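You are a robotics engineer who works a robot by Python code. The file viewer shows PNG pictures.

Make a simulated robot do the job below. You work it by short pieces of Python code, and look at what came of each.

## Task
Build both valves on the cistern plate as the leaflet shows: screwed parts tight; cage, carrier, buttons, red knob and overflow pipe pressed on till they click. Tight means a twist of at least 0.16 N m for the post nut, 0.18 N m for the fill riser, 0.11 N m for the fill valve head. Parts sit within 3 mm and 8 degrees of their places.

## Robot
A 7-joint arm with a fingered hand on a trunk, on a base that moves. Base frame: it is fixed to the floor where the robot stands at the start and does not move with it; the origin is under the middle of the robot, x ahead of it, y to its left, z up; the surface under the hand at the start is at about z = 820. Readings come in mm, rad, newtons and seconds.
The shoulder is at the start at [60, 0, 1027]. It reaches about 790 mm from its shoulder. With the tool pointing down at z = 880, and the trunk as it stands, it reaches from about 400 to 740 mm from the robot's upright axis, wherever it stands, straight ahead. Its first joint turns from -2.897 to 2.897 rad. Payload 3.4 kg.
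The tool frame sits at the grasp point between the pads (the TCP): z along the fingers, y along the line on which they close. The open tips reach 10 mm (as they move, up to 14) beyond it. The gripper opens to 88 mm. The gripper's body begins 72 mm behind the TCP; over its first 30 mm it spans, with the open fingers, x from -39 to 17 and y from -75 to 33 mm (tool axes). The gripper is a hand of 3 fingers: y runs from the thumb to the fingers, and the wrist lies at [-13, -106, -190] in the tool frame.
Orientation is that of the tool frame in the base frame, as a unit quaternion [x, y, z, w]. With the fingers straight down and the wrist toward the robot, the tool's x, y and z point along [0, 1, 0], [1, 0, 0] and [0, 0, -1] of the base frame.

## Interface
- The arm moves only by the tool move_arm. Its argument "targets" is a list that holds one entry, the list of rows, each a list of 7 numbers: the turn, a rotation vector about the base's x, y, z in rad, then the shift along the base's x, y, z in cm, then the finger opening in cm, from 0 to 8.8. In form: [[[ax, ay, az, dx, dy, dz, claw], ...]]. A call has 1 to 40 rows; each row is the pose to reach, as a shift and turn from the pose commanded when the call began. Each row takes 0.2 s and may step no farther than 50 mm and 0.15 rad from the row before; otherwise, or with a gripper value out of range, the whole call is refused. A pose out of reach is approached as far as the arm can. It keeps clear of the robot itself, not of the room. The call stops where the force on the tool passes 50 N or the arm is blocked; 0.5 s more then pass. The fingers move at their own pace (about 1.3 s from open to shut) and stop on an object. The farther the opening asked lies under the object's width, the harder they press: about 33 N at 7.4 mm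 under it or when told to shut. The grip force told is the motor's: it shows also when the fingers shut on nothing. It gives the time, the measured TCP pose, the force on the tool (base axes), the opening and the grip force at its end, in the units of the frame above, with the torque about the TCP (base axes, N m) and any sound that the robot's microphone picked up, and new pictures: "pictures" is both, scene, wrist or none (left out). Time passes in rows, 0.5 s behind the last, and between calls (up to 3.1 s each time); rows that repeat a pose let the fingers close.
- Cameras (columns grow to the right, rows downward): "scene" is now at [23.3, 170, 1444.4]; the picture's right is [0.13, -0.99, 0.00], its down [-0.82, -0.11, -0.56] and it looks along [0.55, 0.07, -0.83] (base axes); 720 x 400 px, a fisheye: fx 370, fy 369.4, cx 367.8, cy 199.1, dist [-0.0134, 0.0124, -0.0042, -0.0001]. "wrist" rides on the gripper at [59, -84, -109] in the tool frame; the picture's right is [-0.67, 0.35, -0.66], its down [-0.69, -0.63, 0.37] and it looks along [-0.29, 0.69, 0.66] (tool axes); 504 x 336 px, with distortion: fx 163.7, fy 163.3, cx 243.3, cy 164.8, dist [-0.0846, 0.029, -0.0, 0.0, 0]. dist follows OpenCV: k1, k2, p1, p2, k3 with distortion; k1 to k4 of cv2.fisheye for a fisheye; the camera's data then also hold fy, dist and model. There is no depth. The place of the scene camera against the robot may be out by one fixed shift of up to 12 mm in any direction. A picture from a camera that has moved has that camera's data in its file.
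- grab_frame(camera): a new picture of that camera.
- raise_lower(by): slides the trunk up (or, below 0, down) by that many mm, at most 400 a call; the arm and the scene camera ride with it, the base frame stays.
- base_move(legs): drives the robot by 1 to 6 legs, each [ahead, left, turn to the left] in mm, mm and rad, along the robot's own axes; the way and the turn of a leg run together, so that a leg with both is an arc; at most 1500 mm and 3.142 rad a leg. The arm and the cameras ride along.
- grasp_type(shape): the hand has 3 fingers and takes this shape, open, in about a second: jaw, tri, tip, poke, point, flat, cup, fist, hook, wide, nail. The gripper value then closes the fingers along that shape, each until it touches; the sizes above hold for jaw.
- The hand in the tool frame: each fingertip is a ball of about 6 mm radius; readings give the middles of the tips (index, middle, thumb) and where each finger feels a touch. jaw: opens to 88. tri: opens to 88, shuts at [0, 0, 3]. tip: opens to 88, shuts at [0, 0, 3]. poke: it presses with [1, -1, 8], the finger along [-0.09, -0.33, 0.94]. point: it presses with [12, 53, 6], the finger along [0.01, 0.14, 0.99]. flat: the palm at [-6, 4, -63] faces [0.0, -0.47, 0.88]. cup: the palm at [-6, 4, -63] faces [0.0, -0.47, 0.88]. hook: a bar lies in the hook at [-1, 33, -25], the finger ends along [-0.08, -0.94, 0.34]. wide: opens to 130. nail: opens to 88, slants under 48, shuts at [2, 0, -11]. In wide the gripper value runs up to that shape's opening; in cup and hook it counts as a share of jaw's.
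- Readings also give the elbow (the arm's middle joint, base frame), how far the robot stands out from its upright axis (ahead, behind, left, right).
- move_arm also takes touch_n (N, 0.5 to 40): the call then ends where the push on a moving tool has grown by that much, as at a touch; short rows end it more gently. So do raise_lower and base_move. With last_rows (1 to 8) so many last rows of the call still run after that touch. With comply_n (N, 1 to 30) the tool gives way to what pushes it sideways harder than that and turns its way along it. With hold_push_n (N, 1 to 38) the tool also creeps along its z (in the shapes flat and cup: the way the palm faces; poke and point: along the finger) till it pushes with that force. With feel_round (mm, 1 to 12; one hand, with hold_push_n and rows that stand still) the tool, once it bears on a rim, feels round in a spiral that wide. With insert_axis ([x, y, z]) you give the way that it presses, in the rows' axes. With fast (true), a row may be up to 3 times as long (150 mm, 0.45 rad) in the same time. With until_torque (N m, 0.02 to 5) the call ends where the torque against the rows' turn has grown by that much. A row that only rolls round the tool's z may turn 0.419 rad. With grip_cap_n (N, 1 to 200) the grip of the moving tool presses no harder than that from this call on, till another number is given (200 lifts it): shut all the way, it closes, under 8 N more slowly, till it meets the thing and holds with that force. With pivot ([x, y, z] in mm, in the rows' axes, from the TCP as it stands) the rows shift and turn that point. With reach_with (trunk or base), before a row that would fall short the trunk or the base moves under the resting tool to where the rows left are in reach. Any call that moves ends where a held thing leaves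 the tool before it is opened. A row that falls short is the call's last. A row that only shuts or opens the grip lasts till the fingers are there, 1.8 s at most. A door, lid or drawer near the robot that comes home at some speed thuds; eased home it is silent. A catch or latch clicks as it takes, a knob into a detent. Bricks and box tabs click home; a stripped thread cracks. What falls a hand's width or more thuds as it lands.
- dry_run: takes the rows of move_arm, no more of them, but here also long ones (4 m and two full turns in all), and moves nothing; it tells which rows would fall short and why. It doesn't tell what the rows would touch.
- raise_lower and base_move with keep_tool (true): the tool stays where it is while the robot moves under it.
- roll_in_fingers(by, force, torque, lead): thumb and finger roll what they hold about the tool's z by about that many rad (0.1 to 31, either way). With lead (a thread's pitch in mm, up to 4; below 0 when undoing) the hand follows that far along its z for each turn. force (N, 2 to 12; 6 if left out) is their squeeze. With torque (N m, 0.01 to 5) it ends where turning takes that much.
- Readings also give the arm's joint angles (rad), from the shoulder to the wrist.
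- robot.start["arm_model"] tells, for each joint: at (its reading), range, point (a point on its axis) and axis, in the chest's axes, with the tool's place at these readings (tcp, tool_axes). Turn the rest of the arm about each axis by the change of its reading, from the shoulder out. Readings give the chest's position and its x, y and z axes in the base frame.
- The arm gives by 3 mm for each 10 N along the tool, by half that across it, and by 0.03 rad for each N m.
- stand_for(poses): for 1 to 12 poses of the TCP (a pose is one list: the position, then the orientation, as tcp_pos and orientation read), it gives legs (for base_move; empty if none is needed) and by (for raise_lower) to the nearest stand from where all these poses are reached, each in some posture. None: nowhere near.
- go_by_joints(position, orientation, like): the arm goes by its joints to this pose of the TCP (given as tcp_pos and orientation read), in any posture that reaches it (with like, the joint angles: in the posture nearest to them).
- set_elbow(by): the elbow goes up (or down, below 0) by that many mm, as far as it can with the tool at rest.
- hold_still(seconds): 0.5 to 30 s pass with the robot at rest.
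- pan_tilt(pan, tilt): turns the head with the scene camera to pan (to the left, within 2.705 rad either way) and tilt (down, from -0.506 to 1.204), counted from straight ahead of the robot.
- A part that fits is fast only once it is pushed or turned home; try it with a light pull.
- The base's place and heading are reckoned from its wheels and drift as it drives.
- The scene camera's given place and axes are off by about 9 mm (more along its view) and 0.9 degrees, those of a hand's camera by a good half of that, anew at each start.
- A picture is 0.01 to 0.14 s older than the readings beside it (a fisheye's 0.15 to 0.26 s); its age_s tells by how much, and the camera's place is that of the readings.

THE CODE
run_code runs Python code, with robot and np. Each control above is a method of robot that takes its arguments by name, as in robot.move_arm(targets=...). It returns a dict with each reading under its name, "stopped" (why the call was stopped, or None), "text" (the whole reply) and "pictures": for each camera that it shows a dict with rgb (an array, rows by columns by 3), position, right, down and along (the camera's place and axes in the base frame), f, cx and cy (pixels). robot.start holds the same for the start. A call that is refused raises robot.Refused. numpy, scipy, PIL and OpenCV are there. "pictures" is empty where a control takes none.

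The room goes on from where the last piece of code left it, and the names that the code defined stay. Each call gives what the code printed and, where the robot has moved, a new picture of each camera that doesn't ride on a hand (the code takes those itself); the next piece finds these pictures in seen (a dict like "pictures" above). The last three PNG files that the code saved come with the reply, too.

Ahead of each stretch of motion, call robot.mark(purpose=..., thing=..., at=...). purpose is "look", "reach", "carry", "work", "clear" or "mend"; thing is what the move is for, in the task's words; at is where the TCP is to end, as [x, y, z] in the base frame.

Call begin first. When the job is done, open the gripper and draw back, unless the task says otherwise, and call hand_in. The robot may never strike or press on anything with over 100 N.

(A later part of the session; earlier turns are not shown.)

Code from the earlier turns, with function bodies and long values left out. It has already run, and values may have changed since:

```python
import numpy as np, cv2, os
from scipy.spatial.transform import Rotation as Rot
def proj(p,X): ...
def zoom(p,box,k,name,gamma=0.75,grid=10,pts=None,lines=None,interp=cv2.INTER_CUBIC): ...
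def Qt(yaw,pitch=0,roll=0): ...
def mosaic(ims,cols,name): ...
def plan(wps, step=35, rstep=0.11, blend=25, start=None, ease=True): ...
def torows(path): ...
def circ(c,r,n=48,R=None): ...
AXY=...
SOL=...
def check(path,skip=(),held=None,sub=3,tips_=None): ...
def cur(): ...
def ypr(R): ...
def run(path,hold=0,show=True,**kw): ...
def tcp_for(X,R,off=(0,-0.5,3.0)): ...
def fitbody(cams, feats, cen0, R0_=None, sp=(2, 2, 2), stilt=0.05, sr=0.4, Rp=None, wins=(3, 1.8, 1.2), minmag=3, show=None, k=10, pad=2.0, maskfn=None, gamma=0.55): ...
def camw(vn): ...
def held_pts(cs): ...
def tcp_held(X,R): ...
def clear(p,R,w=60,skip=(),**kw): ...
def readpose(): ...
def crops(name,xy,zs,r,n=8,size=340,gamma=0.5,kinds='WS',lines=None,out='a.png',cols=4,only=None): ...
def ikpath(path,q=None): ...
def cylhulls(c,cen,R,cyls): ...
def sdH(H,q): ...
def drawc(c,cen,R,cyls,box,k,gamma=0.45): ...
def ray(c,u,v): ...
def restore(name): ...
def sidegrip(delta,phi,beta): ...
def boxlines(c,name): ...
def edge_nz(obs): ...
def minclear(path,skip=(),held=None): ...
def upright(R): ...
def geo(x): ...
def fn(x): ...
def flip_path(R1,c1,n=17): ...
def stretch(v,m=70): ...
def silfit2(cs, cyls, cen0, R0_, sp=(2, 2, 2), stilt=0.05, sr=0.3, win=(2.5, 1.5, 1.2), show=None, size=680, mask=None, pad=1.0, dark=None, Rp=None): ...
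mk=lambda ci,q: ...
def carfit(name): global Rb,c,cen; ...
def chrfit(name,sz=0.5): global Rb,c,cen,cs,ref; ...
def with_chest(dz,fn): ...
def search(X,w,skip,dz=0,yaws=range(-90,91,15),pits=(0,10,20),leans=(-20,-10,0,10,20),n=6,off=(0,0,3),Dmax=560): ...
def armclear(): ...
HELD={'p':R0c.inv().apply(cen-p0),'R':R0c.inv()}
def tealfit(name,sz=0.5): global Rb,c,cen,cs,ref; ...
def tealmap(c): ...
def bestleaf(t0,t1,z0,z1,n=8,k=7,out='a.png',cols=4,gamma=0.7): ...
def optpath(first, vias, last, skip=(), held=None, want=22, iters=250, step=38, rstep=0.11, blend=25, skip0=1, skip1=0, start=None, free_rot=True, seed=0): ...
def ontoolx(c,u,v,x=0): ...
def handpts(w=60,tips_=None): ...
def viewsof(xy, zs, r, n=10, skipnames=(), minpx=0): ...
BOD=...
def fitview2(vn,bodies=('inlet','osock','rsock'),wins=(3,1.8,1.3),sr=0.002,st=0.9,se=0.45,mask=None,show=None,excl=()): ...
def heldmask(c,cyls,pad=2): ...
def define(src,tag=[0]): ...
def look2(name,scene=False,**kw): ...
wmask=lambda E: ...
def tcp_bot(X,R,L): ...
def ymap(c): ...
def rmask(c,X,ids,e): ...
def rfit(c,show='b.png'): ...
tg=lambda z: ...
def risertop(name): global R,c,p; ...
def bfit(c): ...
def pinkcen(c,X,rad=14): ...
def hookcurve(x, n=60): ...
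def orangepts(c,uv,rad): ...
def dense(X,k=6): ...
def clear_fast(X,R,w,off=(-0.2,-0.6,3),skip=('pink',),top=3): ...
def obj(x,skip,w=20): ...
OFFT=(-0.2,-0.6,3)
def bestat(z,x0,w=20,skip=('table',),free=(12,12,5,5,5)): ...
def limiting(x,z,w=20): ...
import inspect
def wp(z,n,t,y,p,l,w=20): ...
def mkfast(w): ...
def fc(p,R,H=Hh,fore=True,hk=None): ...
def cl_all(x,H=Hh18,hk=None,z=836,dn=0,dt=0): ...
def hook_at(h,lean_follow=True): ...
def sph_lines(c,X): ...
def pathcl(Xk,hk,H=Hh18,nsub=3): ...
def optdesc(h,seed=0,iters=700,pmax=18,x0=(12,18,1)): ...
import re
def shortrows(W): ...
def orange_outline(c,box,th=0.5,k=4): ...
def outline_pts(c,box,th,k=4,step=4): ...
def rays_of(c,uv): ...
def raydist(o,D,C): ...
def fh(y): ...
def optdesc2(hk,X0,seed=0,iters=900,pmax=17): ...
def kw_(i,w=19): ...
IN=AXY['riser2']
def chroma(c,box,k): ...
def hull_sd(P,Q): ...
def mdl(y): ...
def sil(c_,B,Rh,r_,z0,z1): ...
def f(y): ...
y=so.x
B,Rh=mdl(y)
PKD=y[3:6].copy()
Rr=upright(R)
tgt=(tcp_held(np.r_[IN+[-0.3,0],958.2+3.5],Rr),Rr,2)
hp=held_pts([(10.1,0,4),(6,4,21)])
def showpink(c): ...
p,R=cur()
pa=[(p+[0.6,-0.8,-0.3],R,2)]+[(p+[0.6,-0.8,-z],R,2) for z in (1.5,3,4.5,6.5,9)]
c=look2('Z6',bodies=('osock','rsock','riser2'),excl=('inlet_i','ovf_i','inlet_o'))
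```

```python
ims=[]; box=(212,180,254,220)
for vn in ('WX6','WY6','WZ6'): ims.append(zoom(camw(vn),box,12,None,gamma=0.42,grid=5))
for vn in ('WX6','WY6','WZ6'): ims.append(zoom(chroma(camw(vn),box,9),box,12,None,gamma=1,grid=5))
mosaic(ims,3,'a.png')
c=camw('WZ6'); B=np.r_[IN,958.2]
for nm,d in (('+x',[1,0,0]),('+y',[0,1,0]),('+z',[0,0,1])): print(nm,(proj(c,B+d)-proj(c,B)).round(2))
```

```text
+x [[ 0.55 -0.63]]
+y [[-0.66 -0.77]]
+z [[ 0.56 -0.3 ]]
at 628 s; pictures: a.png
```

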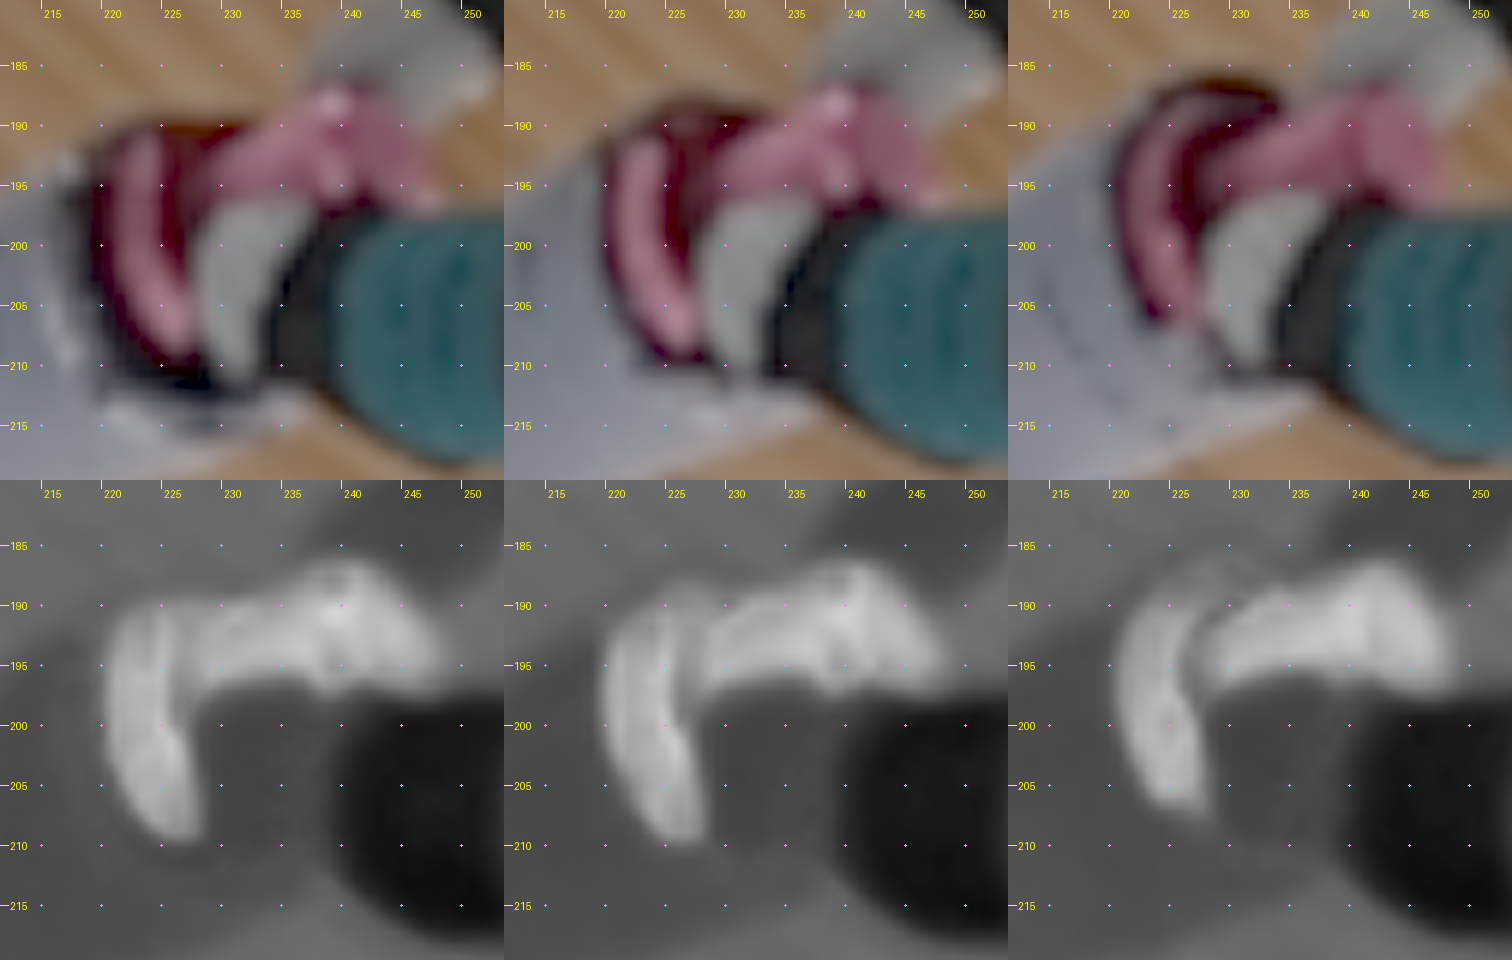

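```python
p,R=cur()
r=run([(p+[0.3,0,1.2],R,2),(p+[1.1,0,1.2],R,2)])
c=look2('A7',bodies=('osock','rsock','riser2'),excl=('inlet_i','ovf_i','inlet_o'))
ims=[]; box=(212,180,254,220)
for vn in ('WY6','WZ6','WA7'): ims.append(zoom(camw(vn),box,12,None,gamma=0.42,grid=5))
for vn in ('WY6','WZ6','WA7'): c_=camw(vn); ims.append(zoom(c_,box,12,None,gamma=0.42,grid=5,lines=[proj(c_,circ([*IN,958.2],r_,40)) for r_ in (11.1,14.7)]))
mosaic(ims,3,'a.png')
```

```text
t 629.1 stop: None | tcp [461.91542556 131.20187517 975.4       ] ypr [-0.24 -0.49  5.24] F [-0.3, -0.2, -0.1] T [0.02, -0.02, 0.05] w 9.1 g 3.0
   > touch: [[1.4, 6.0, 3.2], -, [0.1, -6.4, 3.8]]
   > joints allow a turn about the tool's z of: [0.524, -5.934]
   q [1.414, -0.459, 1.6, 2.379, -1.588, -0.45, 1.927] chest z 1112.2 tips [[-0.8, 9.6, 2.8], [-7.4, -3.6, -43.3], [0.4, -10.8, 1.9]]
   read-est [-0.2  1.  -0.8] [-0.0041 -0.0007  0.0014]
  WA7 n 180 mad 0.22 rot [ 0.0045  0.0004 -0.0023] tr [ 0.7 -1.1  0.8] [0.39 0.27 0.31]
  seen [462.4 130.4 975.5] [-0.38 -0.54  5.54] seen-read [ 0.5 -0.8  0.1]
  seen-est [ 0.3   0.13 -0.63] [ 0.0012 -0.0005 -0.001 ]
at 629 s; pictures: scene, a.png
```

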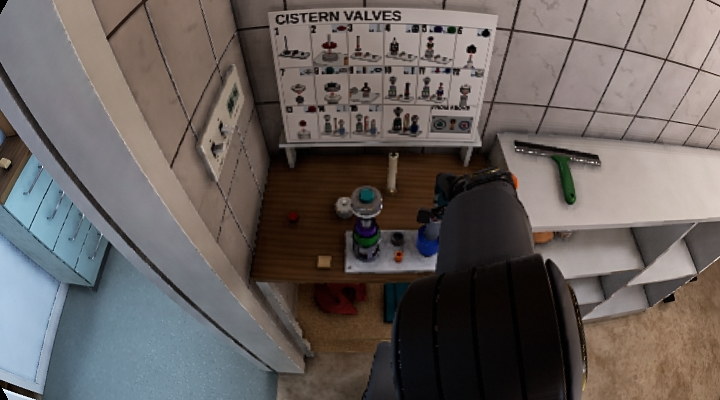

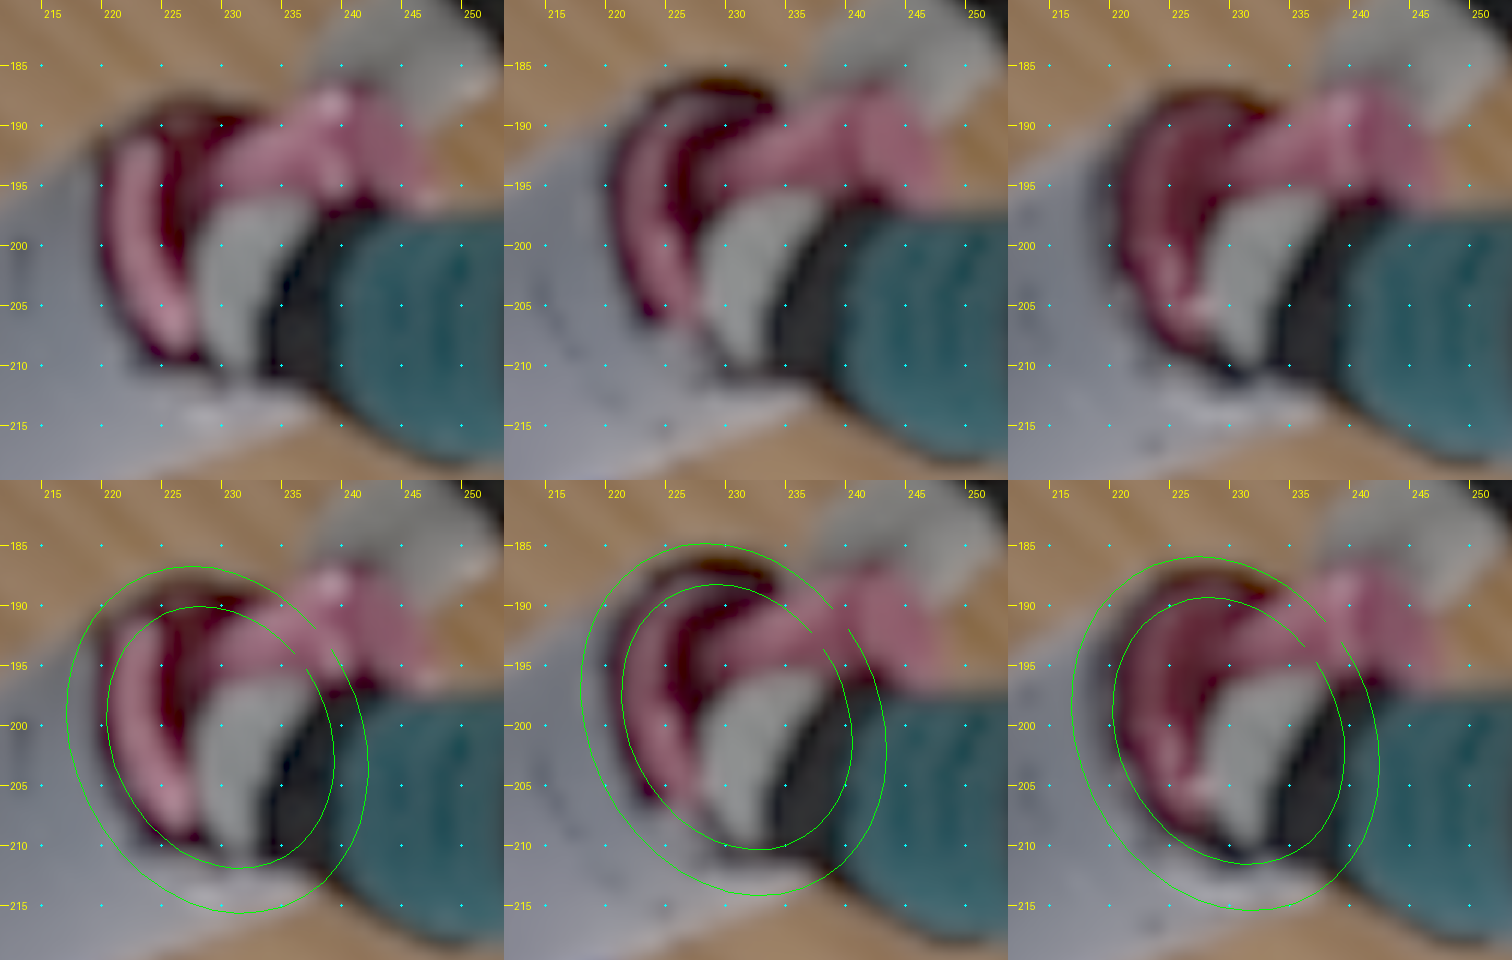

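```python
p,R=cur()
r=run([(p+[-0.2,-0.5,-0.8],R,2),(p+[-0.3,-0.5,-1.8],R,2),(p+[-0.3,-0.5,-3.0],R,2)],hold=2)
c=look2('B7',bodies=('osock','rsock','riser2'),excl=('inlet_i','ovf_i','inlet_o'))
ims=[]; box=(212,180,254,220)
for vn in ('WY6','WA7','WB7'): ims.append(zoom(camw(vn),box,12,None,gamma=0.42,grid=5))
for vn in ('WY6','WA7','WB7'): c_=camw(vn); ims.append(zoom(c_,box,12,None,gamma=0.42,grid=5,lines=[proj(c_,circ([*IN,958.2],r_,40)) for r_ in (11.1,14.7)]))
mosaic(ims,3,'a.png')
```

```text
t 630.2 stop: None | tcp [462.01542556 129.90187517 972.1       ] ypr [-0.24 -0.58  5.32] F [-0.4, 0.0, 0.3] T [0.01, 0.02, 0.04] w 9.1 g 2.9
   > mean force: [0.13, -0.12, -0.34]
   > touch: [[0.5, 5.5, 2.9], -, [0.5, -6.3, 3.3]]
   > joints allow a turn about the tool's z of: [0.524, -5.934]
   q [1.429, -0.457, 1.62, 2.384, -1.562, -0.443, 1.899] chest z 1112.2 tips [[-0.8, 9.6, 2.8], [-7.4, -3.6, -43.3], [0.4, -10.8, 1.9]]
   read-est [-0.1  0.  -0.4] [-0.0037 -0.0014  0.0023]
  WB7 n 175 mad 0.22 rot [ 0.0025  0.0019 -0.0026] tr [ 0.9 -0.  -0.1] [0.38 0.28 0.32]
  seen [462.1 130.2 972.2] [-0.38 -0.51  5.46] seen-read [0.1 0.3 0.1]
  seen-est [ 0.02  0.35 -0.31] [-0.0015  0.0004  0.    ]
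at 630 s; pictures: scene, a.png
```

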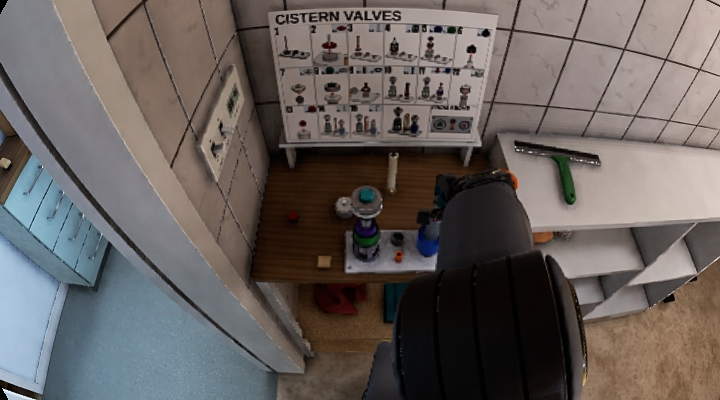

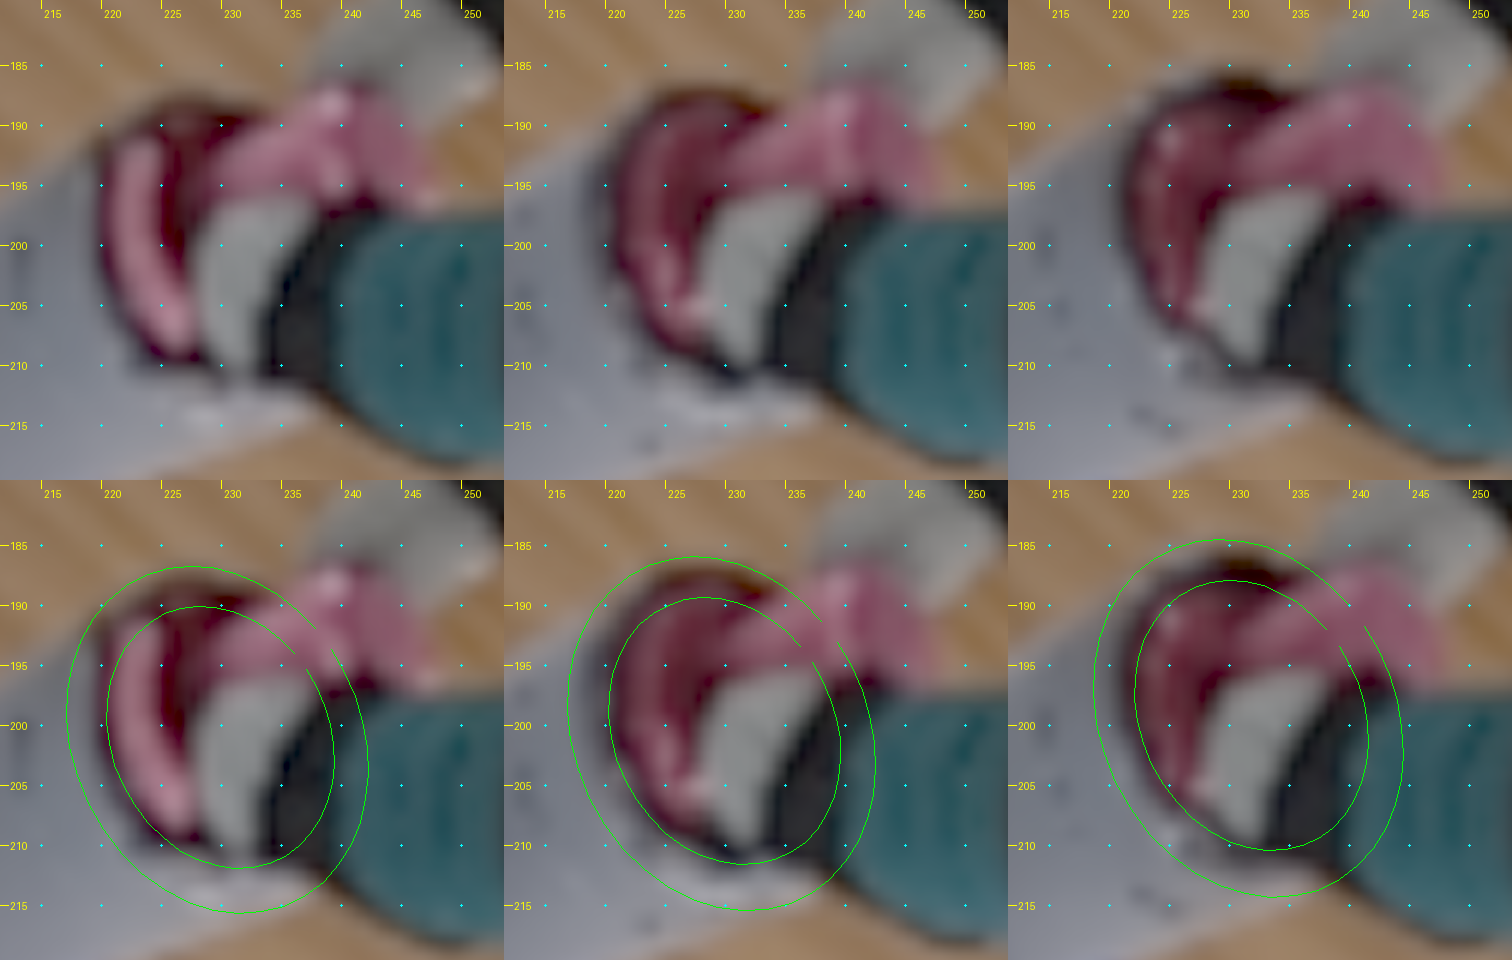

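```python
p,R=cur()
r=run([(p+[-0.1,0,-1.4],R,2),(p+[-0.2,0,-2.8],R,2),(p+[-0.2,0,-4.0],R,2)],touch_n=3)
if not r['stopped']:
    p,R=cur(); R2=Qt(0,2,2)
    robot.mark(purpose='clear',thing='pink plunger',at=[float(v) for v in (p+[4,2,32]).round()])
    r=run([(p,R,24),(p+[0,0,8],R,28),(p+[1,0,20],R,36),(p+[4,2,32],R2,44)])
c=look2('C7',scene=True,bodies=('osock','rsock','riser2'),excl=('inlet_i','ovf_i','inlet_o'))
cen=proj(c,np.r_[IN,958.])[0]; box=(cen[0]-26,cen[1]-26,cen[0]+26,cen[1]+26)
Ls=[proj(c,circ([*IN,958.2],r_,40)) for r_ in (11.1,14.7)]+[proj(c,circ([*IN,965.2],6.1,40))]
mosaic([zoom(c,box,13,None,gamma=0.5,grid=10,lines=Ls),zoom(c,box,13,None,gamma=0.5,grid=0)],2,'a.png')
```

```text
t 631.2 stop: None | tcp [462.41542556 130.20187517 969.1       ] ypr [-0.24 -0.58  5.32] F [0.0, 0.4, 1.4] T [0.02, -0.03, -0.01] w 9.1 g 2.3
   > touch: [[1.9, 7.9, 5.9], -, [-0.2, -6.3, 3.4]]
   > joints allow a turn about the tool's z of: [0.524, -5.934]
   q [1.445, -0.456, 1.637, 2.388, -1.536, -0.438, 1.873] chest z 1112.2 tips [[-0.8, 9.6, 2.8], [-7.4, -3.6, -43.3], [0.4, -10.8, 1.9]]
   read-est [ 0.5 -0.   0.9] [-0.0022 -0.0018  0.0023]
t 633.4 stop: None | tcp [466.51542556 132.70187517 999.7       ] ypr [-0.09 -1.86  2.08] F [0.4, -0.2, -0.6] T [0.01, 0.01, -0.03] w 43.1 g 0.1
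   > joints allow a turn about the tool's z of: [0.524, -5.934]
   q [1.264, -0.532, 1.449, 2.358, -1.731, -0.473, 2.087] chest z 1112.2 tips [[0.5, 27.1, 2.9], [-6.6, -3.4, -40.1], [0.2, -29.3, 2.1]]
   read-est [ 0.6  0.5 -0.5] [ 0.0008  0.0027 -0.0015]
  WC7 n 174 mad 0.19 rot [ 0.001   0.0009 -0.0042] tr [ 0.3 -0.7 -0.1] [0.41 0.28 0.32]
  seen [465.8 132.5 999.5] [-0.28 -1.84  2.17] seen-read [-0.7 -0.2 -0.2]
  seen-est [-0.13  0.24 -0.73] [ 0.0022  0.0033 -0.0048]
at 633 s; pictures: scene, a.png
```

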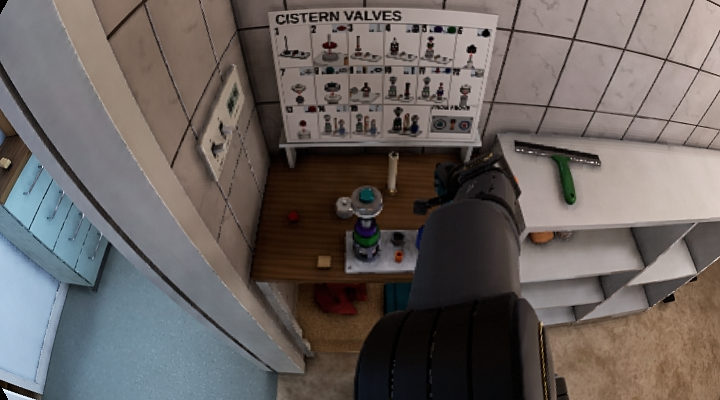

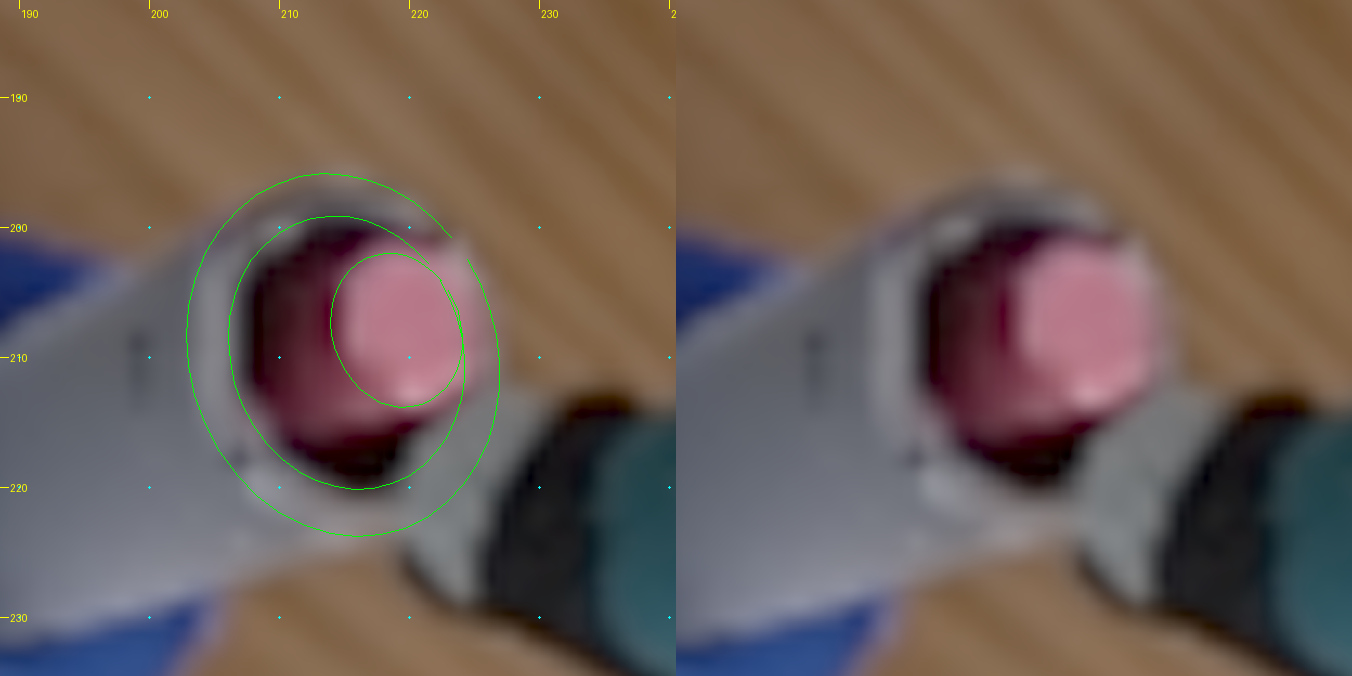

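```python
SOL['pink2']=[(6.2,944,966.5)]; AXY['pink2']=IN.copy()
vs=viewsof(AXY['head'],(820,850),21,n=12,skipnames=('head',)); print(vs)
print([(v,round(np.linalg.norm(camw(v)['position']-np.r_[AXY['head'],840]))) for v in vs])
crops('head',AXY['head'],(820,858),22,only=vs[:8],size=380)
```

```text
['WW3', 'WV3', 'WI', 'WS2', 'WX2', 'WB', 'WS5', 'WR2', 'WT5', 'WU5', 'WB3', 'WR5']
[('WW3', 250), ('WV3', 266), ('WI', 237), ('WS2', 251), ('WX2', 258), ('WB', 380), ('WS5', 253), ('WR2', 270), ('WT5', 269), ('WU5', 270), ('WB3', 276), ('WR5', 275)]
at 633 s; pictures: a.png
```

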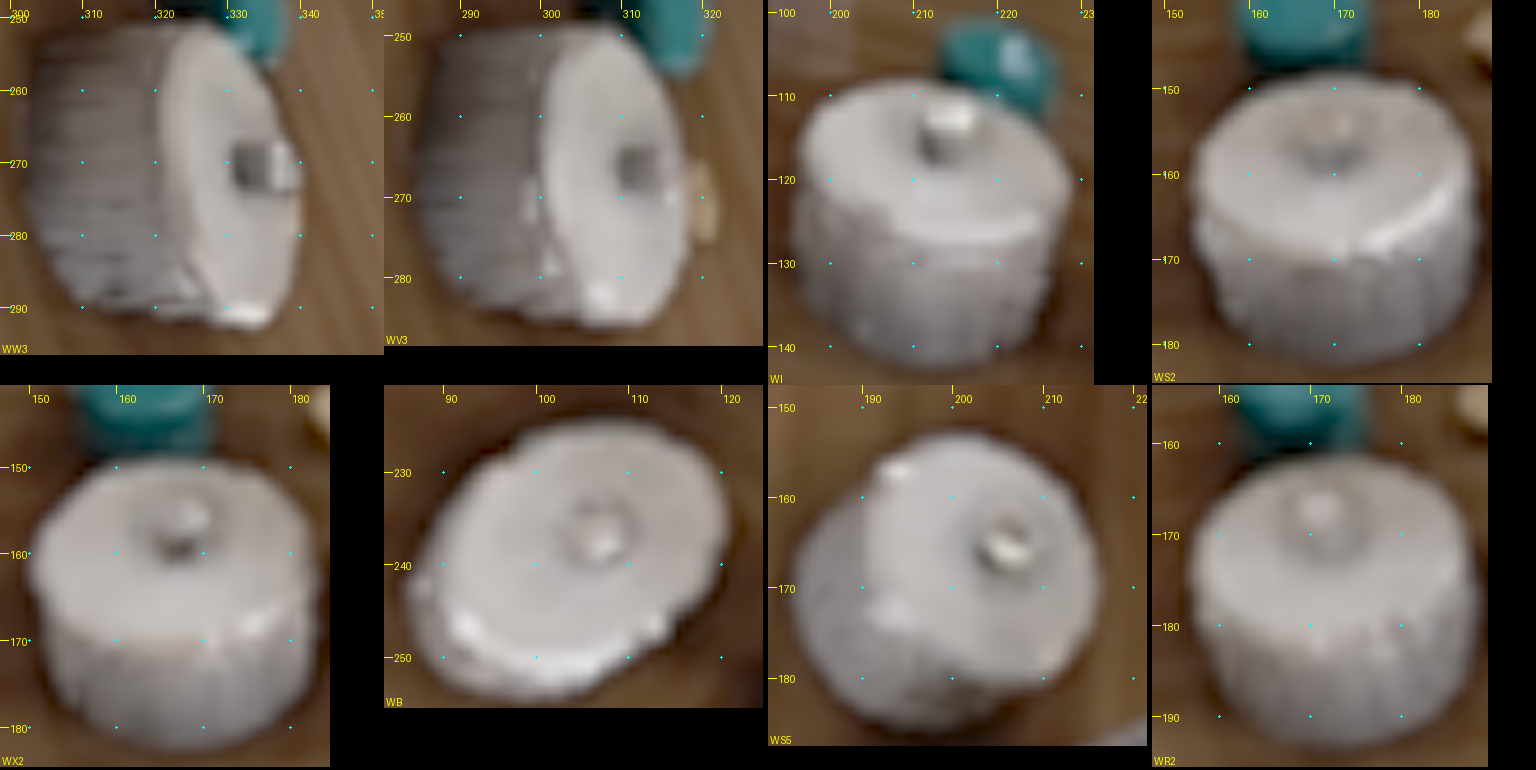

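```python
cams=[camw(v) for v in ['WW3','WI','WS2','WS5','WR5']]
print(BOD.get('osock'))
cen,Rh_=fitbody(cams,[('rim',0,20.3,'all'),('side',-25,-3,20.5)],np.r_[AXY['head'],847.5],sp=(2,2,3),stilt=0.003,sr=0.8,show='a.png',k=6)
```

```text
[('side', 834, 849, 13.1), ('rim', 831.3, 13.05, 'near')]
  fit n [77, 78, 75, 73, 76] mad 0.23 cen [528.19 328.67 846.02] [0.09 0.05 0.08] tilt deg(x,y) [-0.9 -0. ] [0.1 0.3] dr [0.71 0.64]
at 633 s; pictures: a.png
```

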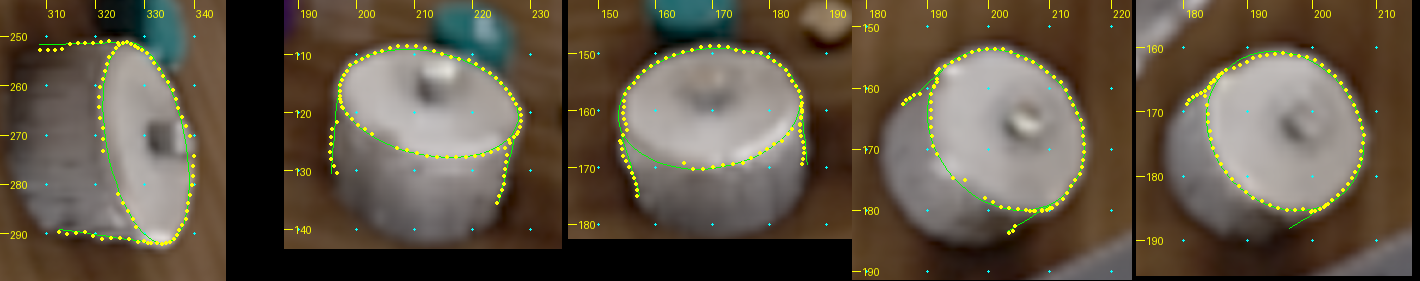

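```python
bestleaf(-92,334,955,1045,n=2,k=3.6,cols=1,out='a.png')
bestleaf(-92,60,1040,1130,n=4,k=5,cols=2,out='b.png')
```

```text
[(13775.667812495674, 'WJ'), (13462.34846211529, 'WH')]
[(9995.803397039417, 'WI6'), (9122.535551490146, 'WD6'), (7678.0567568624865, 'WA7'), (7657.5836910406615, 'WZ6')]
at 633 s; pictures: a.png, b.png
```

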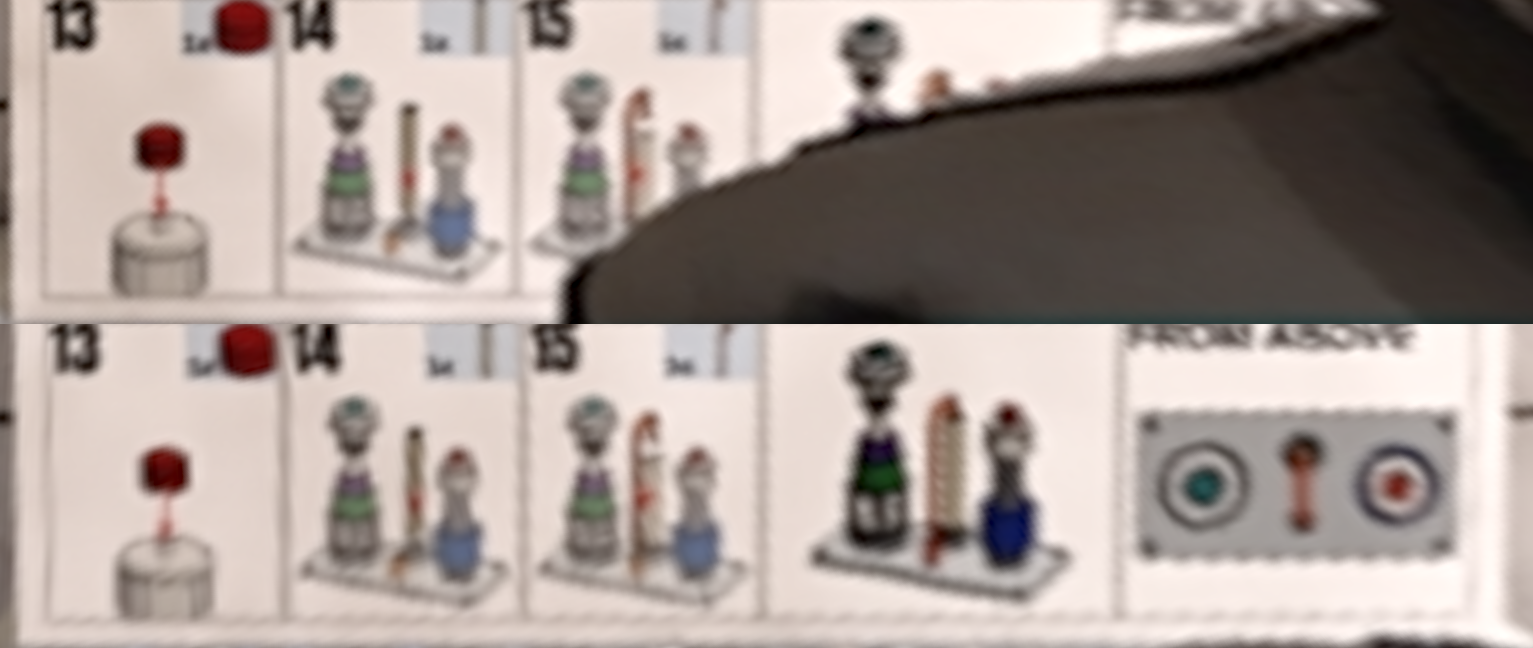

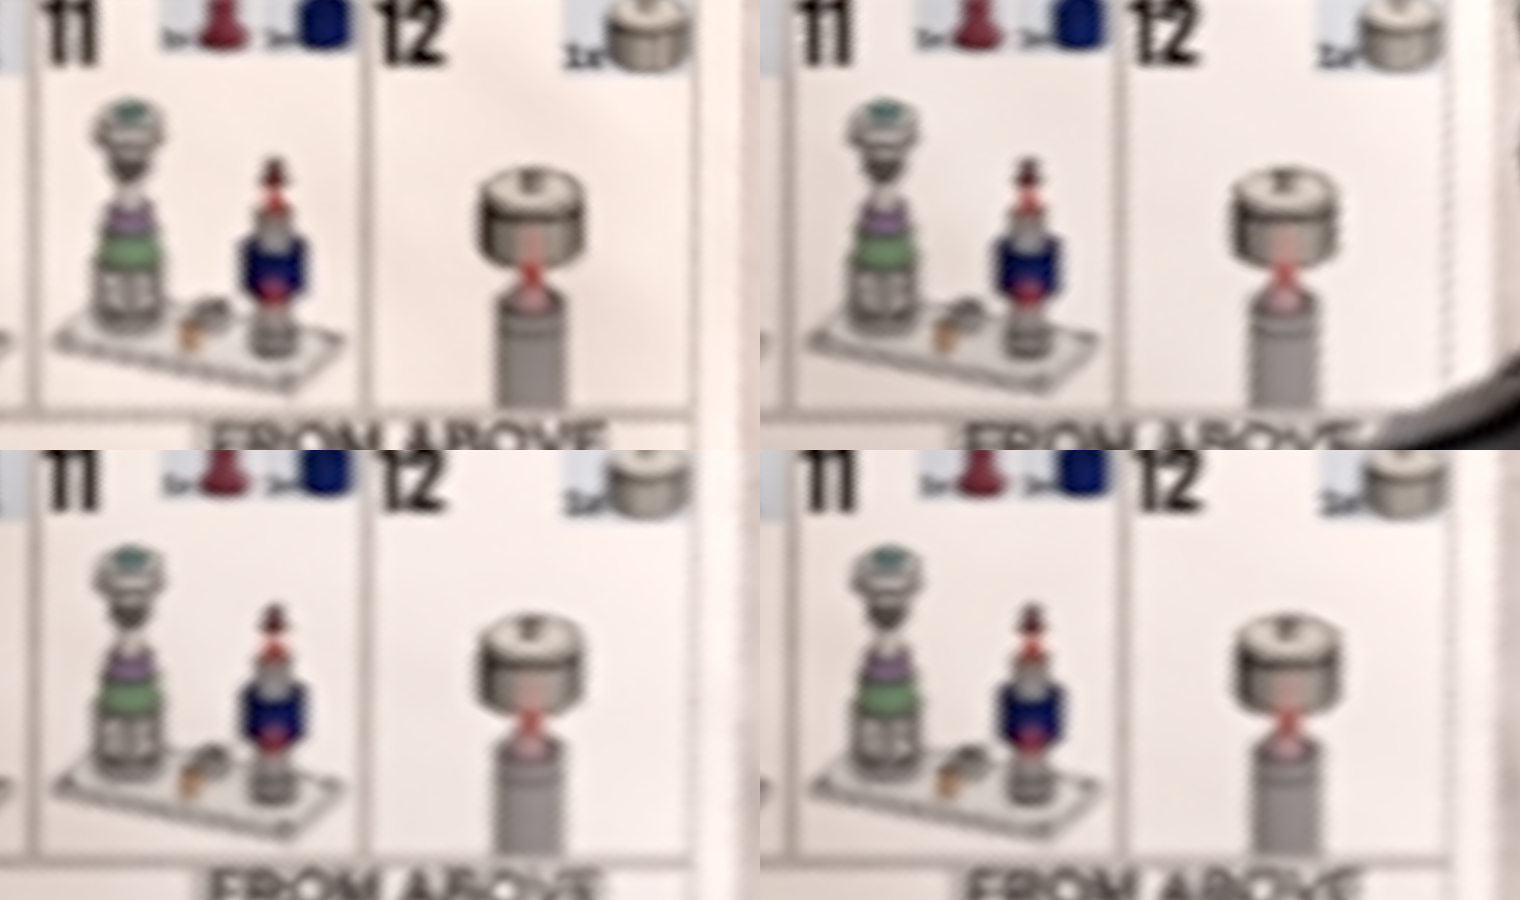

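```python
AXY['head']=cen[:2].copy(); SOL['head']=[(21.2,820,846.3),(3.6,846,855)]
Xh=np.r_[AXY['head'],838.5]
for yaw in range(-90,91,10):
    row=[]
    for pit,ln in ((0,0),(0,-8),(0,8)):
        R=Qt(yaw,pit,ln); o,D=clear(tcp_for(Xh,R,OFFT),R,58,skip=('head','table'),top=2); row.append(o[0])
    R=Qt(yaw,0,0); W=[(np.array([520,200,1050.]),Qt(yaw/2,0,0),58),(tcp_for(Xh+[0,0,120],R,OFFT),R,58),(tcp_for(Xh,R,OFFT),R,58)]
    print(yaw,row,shortrows(W)[0])
```

```text
Traceback (most recent call last):
  File "code343", line 8, in <module>
    print(yaw,row,shortrows(W)[0])
                  ~~~~~~~~~^^^
  File "code303", line 3, in shortrows
    t=robot.dry_run(targets=[torows(W)])['text'].split('\n')[0]
                             ~~~~~~^^^
  File "code10", line 38, in torows
    return [[float(v) for v in row(p,R,w,b)] for p,R,w in path]
                               ~~~^^^^^^^^^
TypeError: 'list' object is not callable
at 633 s; pictures: none, as the robot has not moved
```

```python
import linecache
L8=linecache.getlines('code8'); i0=[i for i,l in enumerate(L8) if l.startswith('def row(')][0]; i1=i0+1
while i1<len(L8) and L8[i1].startswith(' '): i1+=1
print(''.join(L8[i0:i1])); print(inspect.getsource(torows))
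exec(''.join(L8[i0:i1]))
# was row redefined later?
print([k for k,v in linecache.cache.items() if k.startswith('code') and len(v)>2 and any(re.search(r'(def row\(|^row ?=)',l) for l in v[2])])
print(torows([(cur()[0]+[10,0,5],Rot.from_euler('z',0.1)*cur()[1],44)]))
for yaw in range(-90,91,10):
    rw=[]
    for pit,ln in ((0,0),(0,-8),(0,8)):
        R=Qt(yaw,pit,ln); o,D=clear(tcp_for(Xh,R,OFFT),R,58,skip=('head','table'),top=2); rw.append(o[0])
    R=Qt(yaw,0,0); W=[(np.array([520,200,1050.]),Qt(yaw/2,0,0),58),(tcp_for(Xh+[0,0,120],R,OFFT),R,58),(tcp_for(Xh,R,OFFT),R,58)]
    print(yaw,rw,shortrows(W)[0])
```

```text
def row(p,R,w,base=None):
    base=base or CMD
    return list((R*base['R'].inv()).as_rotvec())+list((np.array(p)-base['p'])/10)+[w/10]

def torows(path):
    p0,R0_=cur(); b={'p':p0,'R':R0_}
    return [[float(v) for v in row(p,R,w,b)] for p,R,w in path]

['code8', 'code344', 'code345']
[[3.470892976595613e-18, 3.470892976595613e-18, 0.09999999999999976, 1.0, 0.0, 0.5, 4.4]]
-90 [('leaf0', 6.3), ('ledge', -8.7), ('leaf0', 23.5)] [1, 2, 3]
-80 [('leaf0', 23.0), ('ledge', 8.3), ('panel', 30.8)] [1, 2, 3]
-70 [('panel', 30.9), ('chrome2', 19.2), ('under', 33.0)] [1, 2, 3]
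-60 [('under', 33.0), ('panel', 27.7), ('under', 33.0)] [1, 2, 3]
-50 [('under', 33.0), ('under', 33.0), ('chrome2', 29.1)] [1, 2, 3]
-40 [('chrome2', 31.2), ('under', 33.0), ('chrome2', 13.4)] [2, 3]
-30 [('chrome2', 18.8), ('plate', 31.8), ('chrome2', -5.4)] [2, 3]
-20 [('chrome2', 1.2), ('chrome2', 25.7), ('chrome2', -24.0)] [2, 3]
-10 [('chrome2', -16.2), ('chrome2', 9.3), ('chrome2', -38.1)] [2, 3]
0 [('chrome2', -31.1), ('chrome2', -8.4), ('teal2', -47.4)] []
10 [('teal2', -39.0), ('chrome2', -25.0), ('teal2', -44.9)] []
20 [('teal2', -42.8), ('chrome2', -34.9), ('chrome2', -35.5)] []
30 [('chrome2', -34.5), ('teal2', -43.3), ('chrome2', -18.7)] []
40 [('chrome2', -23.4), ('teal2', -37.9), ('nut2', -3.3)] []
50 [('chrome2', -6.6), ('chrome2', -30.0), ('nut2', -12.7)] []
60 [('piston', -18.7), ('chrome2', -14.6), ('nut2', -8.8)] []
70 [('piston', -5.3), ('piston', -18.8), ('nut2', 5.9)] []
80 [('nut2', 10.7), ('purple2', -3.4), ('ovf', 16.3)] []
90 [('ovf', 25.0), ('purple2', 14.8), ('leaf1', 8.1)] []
at 633 s; pictures: scene
```

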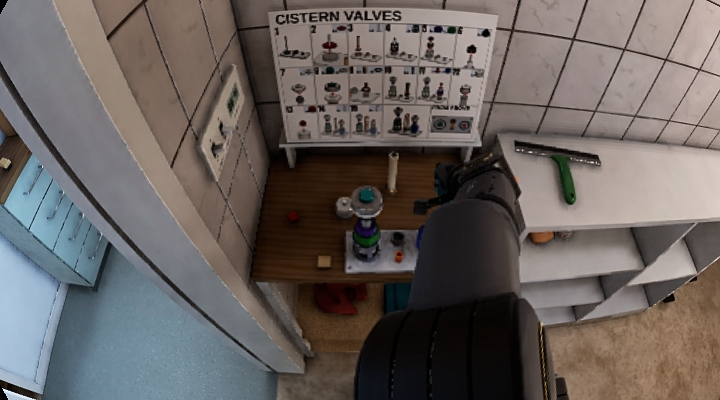

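```python
for yaw in (84,86,88,90,92,94):
    R=Qt(yaw,0,0); print(yaw,clear(tcp_for(Xh,R,OFFT),R,58,skip=('head','table'),top=4))
Rg=Qt(89,0,0); gH=(tcp_for(Xh,Rg,OFFT),Rg,58); preH=(gH[0]+[0,0,28],Rg,58)
pa=optpath([],[(np.array([505,175,1005.]),(28,2,0),52),(np.array([540,285,985.]),(72,0,0),58),(np.array([532,325,925.]),(88,0,0),58)],[preH],want=26,iters=220,step=36,skip0=1,skip1=1)
print(check(pa)); print(shortrows(pa+[gH])); print(ikpath(pa).round(2)[[0,5,10,-1]])
```

```text
84 ([('nut2', 17.9), ('purple2', 18.3), ('piston', 21.7), ('post', 27.0)], 513)
86 ([('nut2', 21.6), ('purple2', 21.6), ('piston', 25.6), ('ovf', 28.6)], 517)
88 ([('purple2', 25.0), ('nut2', 25.3), ('ovf', 26.7), ('piston', 29.5)], 520)
90 ([('ovf', 25.0), ('purple2', 28.4), ('nut2', 29.0), ('under', 33.0)], 524)
92 ([('ovf', 23.4), ('leaf1', 31.4), ('purple2', 31.9), ('nut2', 32.7)], 528)
94 ([('ovf', 22.2), ('leaf1', 27.8), ('leaf2', 30.7), ('under', 33.0)], 531)
  vias [[483.0, 201.0, 1007.0, 51.0, 1.0, 9.0], [533.0, 290.0, 935.0, 67.0, 4.0, 4.0], [549.0, 288.0, 913.0, 87.0, 1.0, 1.0]] min clear 26.0 len 526
rows 18 D 287 519 [('carrier2', (15.3, 17)), ('head', (18.5, 17)), ('chrome2', (20.0, 17)), ('nut2', (25.4, 17)), ('pink2', (28.0, 0))] | every row is in reach
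(15.3, True)
([], 'every row is in reach')
[[ 1.3  -0.51  1.47  2.34 -1.72 -0.5   2.03]
 [ 1.7  -1.28  1.44  2.09 -1.22 -1.58  1.68]
 [ 1.93 -1.47  1.4   1.67 -0.76 -1.9   1.62]
 [ 2.01 -1.47  1.45  1.3  -0.69 -1.83  1.32]]
at 633 s; pictures: scene
```

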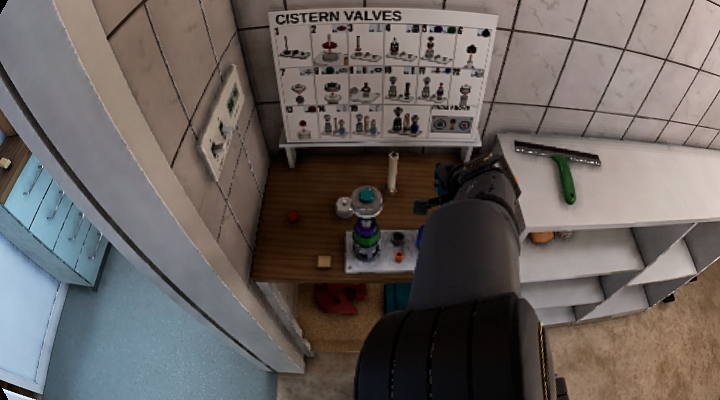

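```python
robot.mark(purpose='reach',thing='fill valve head (white)',at=[float(v) for v in gH[0].round()])
for i,(p,R,w) in enumerate(pa): print(i,p.round(0),ypr(R),clear(p,R,w,top=1)[0])
mid=(np.array([536,322,905.]),Qt(88,0,0),58); print(clear(*mid))
```

```text
0 [ 467.  137. 1000.] [ 3.13 -1.6   2.57] [('pink2', 28.0)]
1 [ 469.  145. 1001.] [ 9.34 -1.23  3.33] [('pink2', 28.1)]
2 [ 471.  154. 1002.] [15.56 -0.94  4.13] [('pink2', 28.9)]
3 [ 473.  162. 1003.] [21.77 -0.74  4.95] [('pink2', 30.3)]
4 [ 475.  170. 1004.] [27.99 -0.63  5.79] [('pink2', 32.3)]
5 [ 477.  179. 1005.] [34.21 -0.61  6.64] [('pink2', 35.1)]
6 [ 480.  187. 1006.] [40.43 -0.68  7.49] [('pink2', 38.8)]
7 [ 482.  195. 1006.] [46.64 -0.85  8.31] [('carrier2', 39.6)]
8 [489. 211. 999.] [52.24 -1.41  8.31] [('carrier2', 37.4)]
9 [502. 235. 979.] [57.03 -2.32  7.16] [('chrome2', 42.7)]
10 [517. 261. 959.] [61.76 -3.18  5.81] [('carrier2', 46.9)]
11 [530. 283. 940.] [66.7  -3.73  4.43] [('chrome2', 35.0)]
12 [537. 290. 929.] [72.52 -3.27  3.24] [('chrome2', 33.6)]
13 [542. 289. 922.] [78.7  -2.33  2.22] [('chrome2', 42.1)]
14 [546. 290. 914.] [84.56 -1.32  1.32] [('leaf0', 39.5)]
15 [541. 304. 897.] [87.69 -0.57  0.64] [('head', 34.8)]
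16 [532. 321. 878.] [88.59 -0.18  0.2 ] [('carrier2', 20.6)]
17 [528. 329. 870.] [89.  0.  0.] [('carrier2', 15.3)]
([('chrome2', 23.5), ('carrier2', 24.4), ('teal2', 37.5)], 519)
at 633 s; pictures: none, as the robot has not moved
```

```python
r=run(pa[:16]); e,ac=armclear(); print(e,ac)
if ac[0][1]>55 and not r['stopped']:
    r=run(plan([pa[16],pa[17]],step=16,ease=False,blend=5)); print(armclear())
c=look2('D7',scene=True,bodies=(),excl=('inlet_i','ovf_i','inlet_o','head'))
zoom(c,(0,0,504,336),2.5,'a.png',gamma=0.6,grid=0,lines=[proj(c,circ([*AXY['head'],z],21,40)) for z in (820,846)])
```

```text
t 637.2 stop: None | tcp [541.31542556 302.50187517 898.2       ] ypr [88.38 -0.4   0.54] F [-0.4, 0.1, 0.1] T [0.0, 0.0, 0.01] w 55.8 g 0.1
   > joints allow a turn about the tool's z of: [1.571, -0.524]
   q [2.265, -1.201, 2.241, 1.155, -1.58, -1.388, 1.173] chest z 1111.9 tips [[0.1, 34.8, 3.2], [-6.6, -3.4, -40.1], [-1.2, -34.7, 2.3]]
   read-est [ 0.4 -1.3  1.6] [-0.0027 -0.0022  0.012 ]
[ 281.4  177.7 1188.6] [('teal2', np.float64(71.3)), ('chrome2', np.float64(72.1))]
t 638.5 stop: None | tcp [528.01542556 330.50187517 870.8       ] ypr [89.42  0.22  0.14] F [0.6, 0.0, 0.8] T [-0.01, 0.01, 0.0] w 55.8 g 0.0
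   > joints allow a turn about the tool's z of: [1.396, -0.524]
   q [2.215, -1.253, 2.262, 1.14, -1.546, -1.325, 1.175] chest z 1111.9 tips [[0.1, 34.8, 3.2], [-6.6, -3.4, -40.1], [-1.2, -34.7, 2.3]]
   read-est [0.1 1.3 1.3] [-0.0042  0.0016  0.0072]
(array([ 276.6,  185.5, 1171.8]), [('teal2', np.float64(39.1)), ('chrome2', np.float64(40.3))])
  WD7 n 36 mad 0.2 rot [-0.0007 -0.001  -0.    ] tr [-0.2 -1.9 -0.4] [0.4  0.39 0.57]
  seen [528.  328.7 870.4] [89.39  0.25  0.03] seen-read [-0.  -1.8 -0.4]
  seen-est [ 0.1  -0.5   0.89] [-0.0045 -0.0004  0.0068]
at 638 s; pictures: scene, a.png
```

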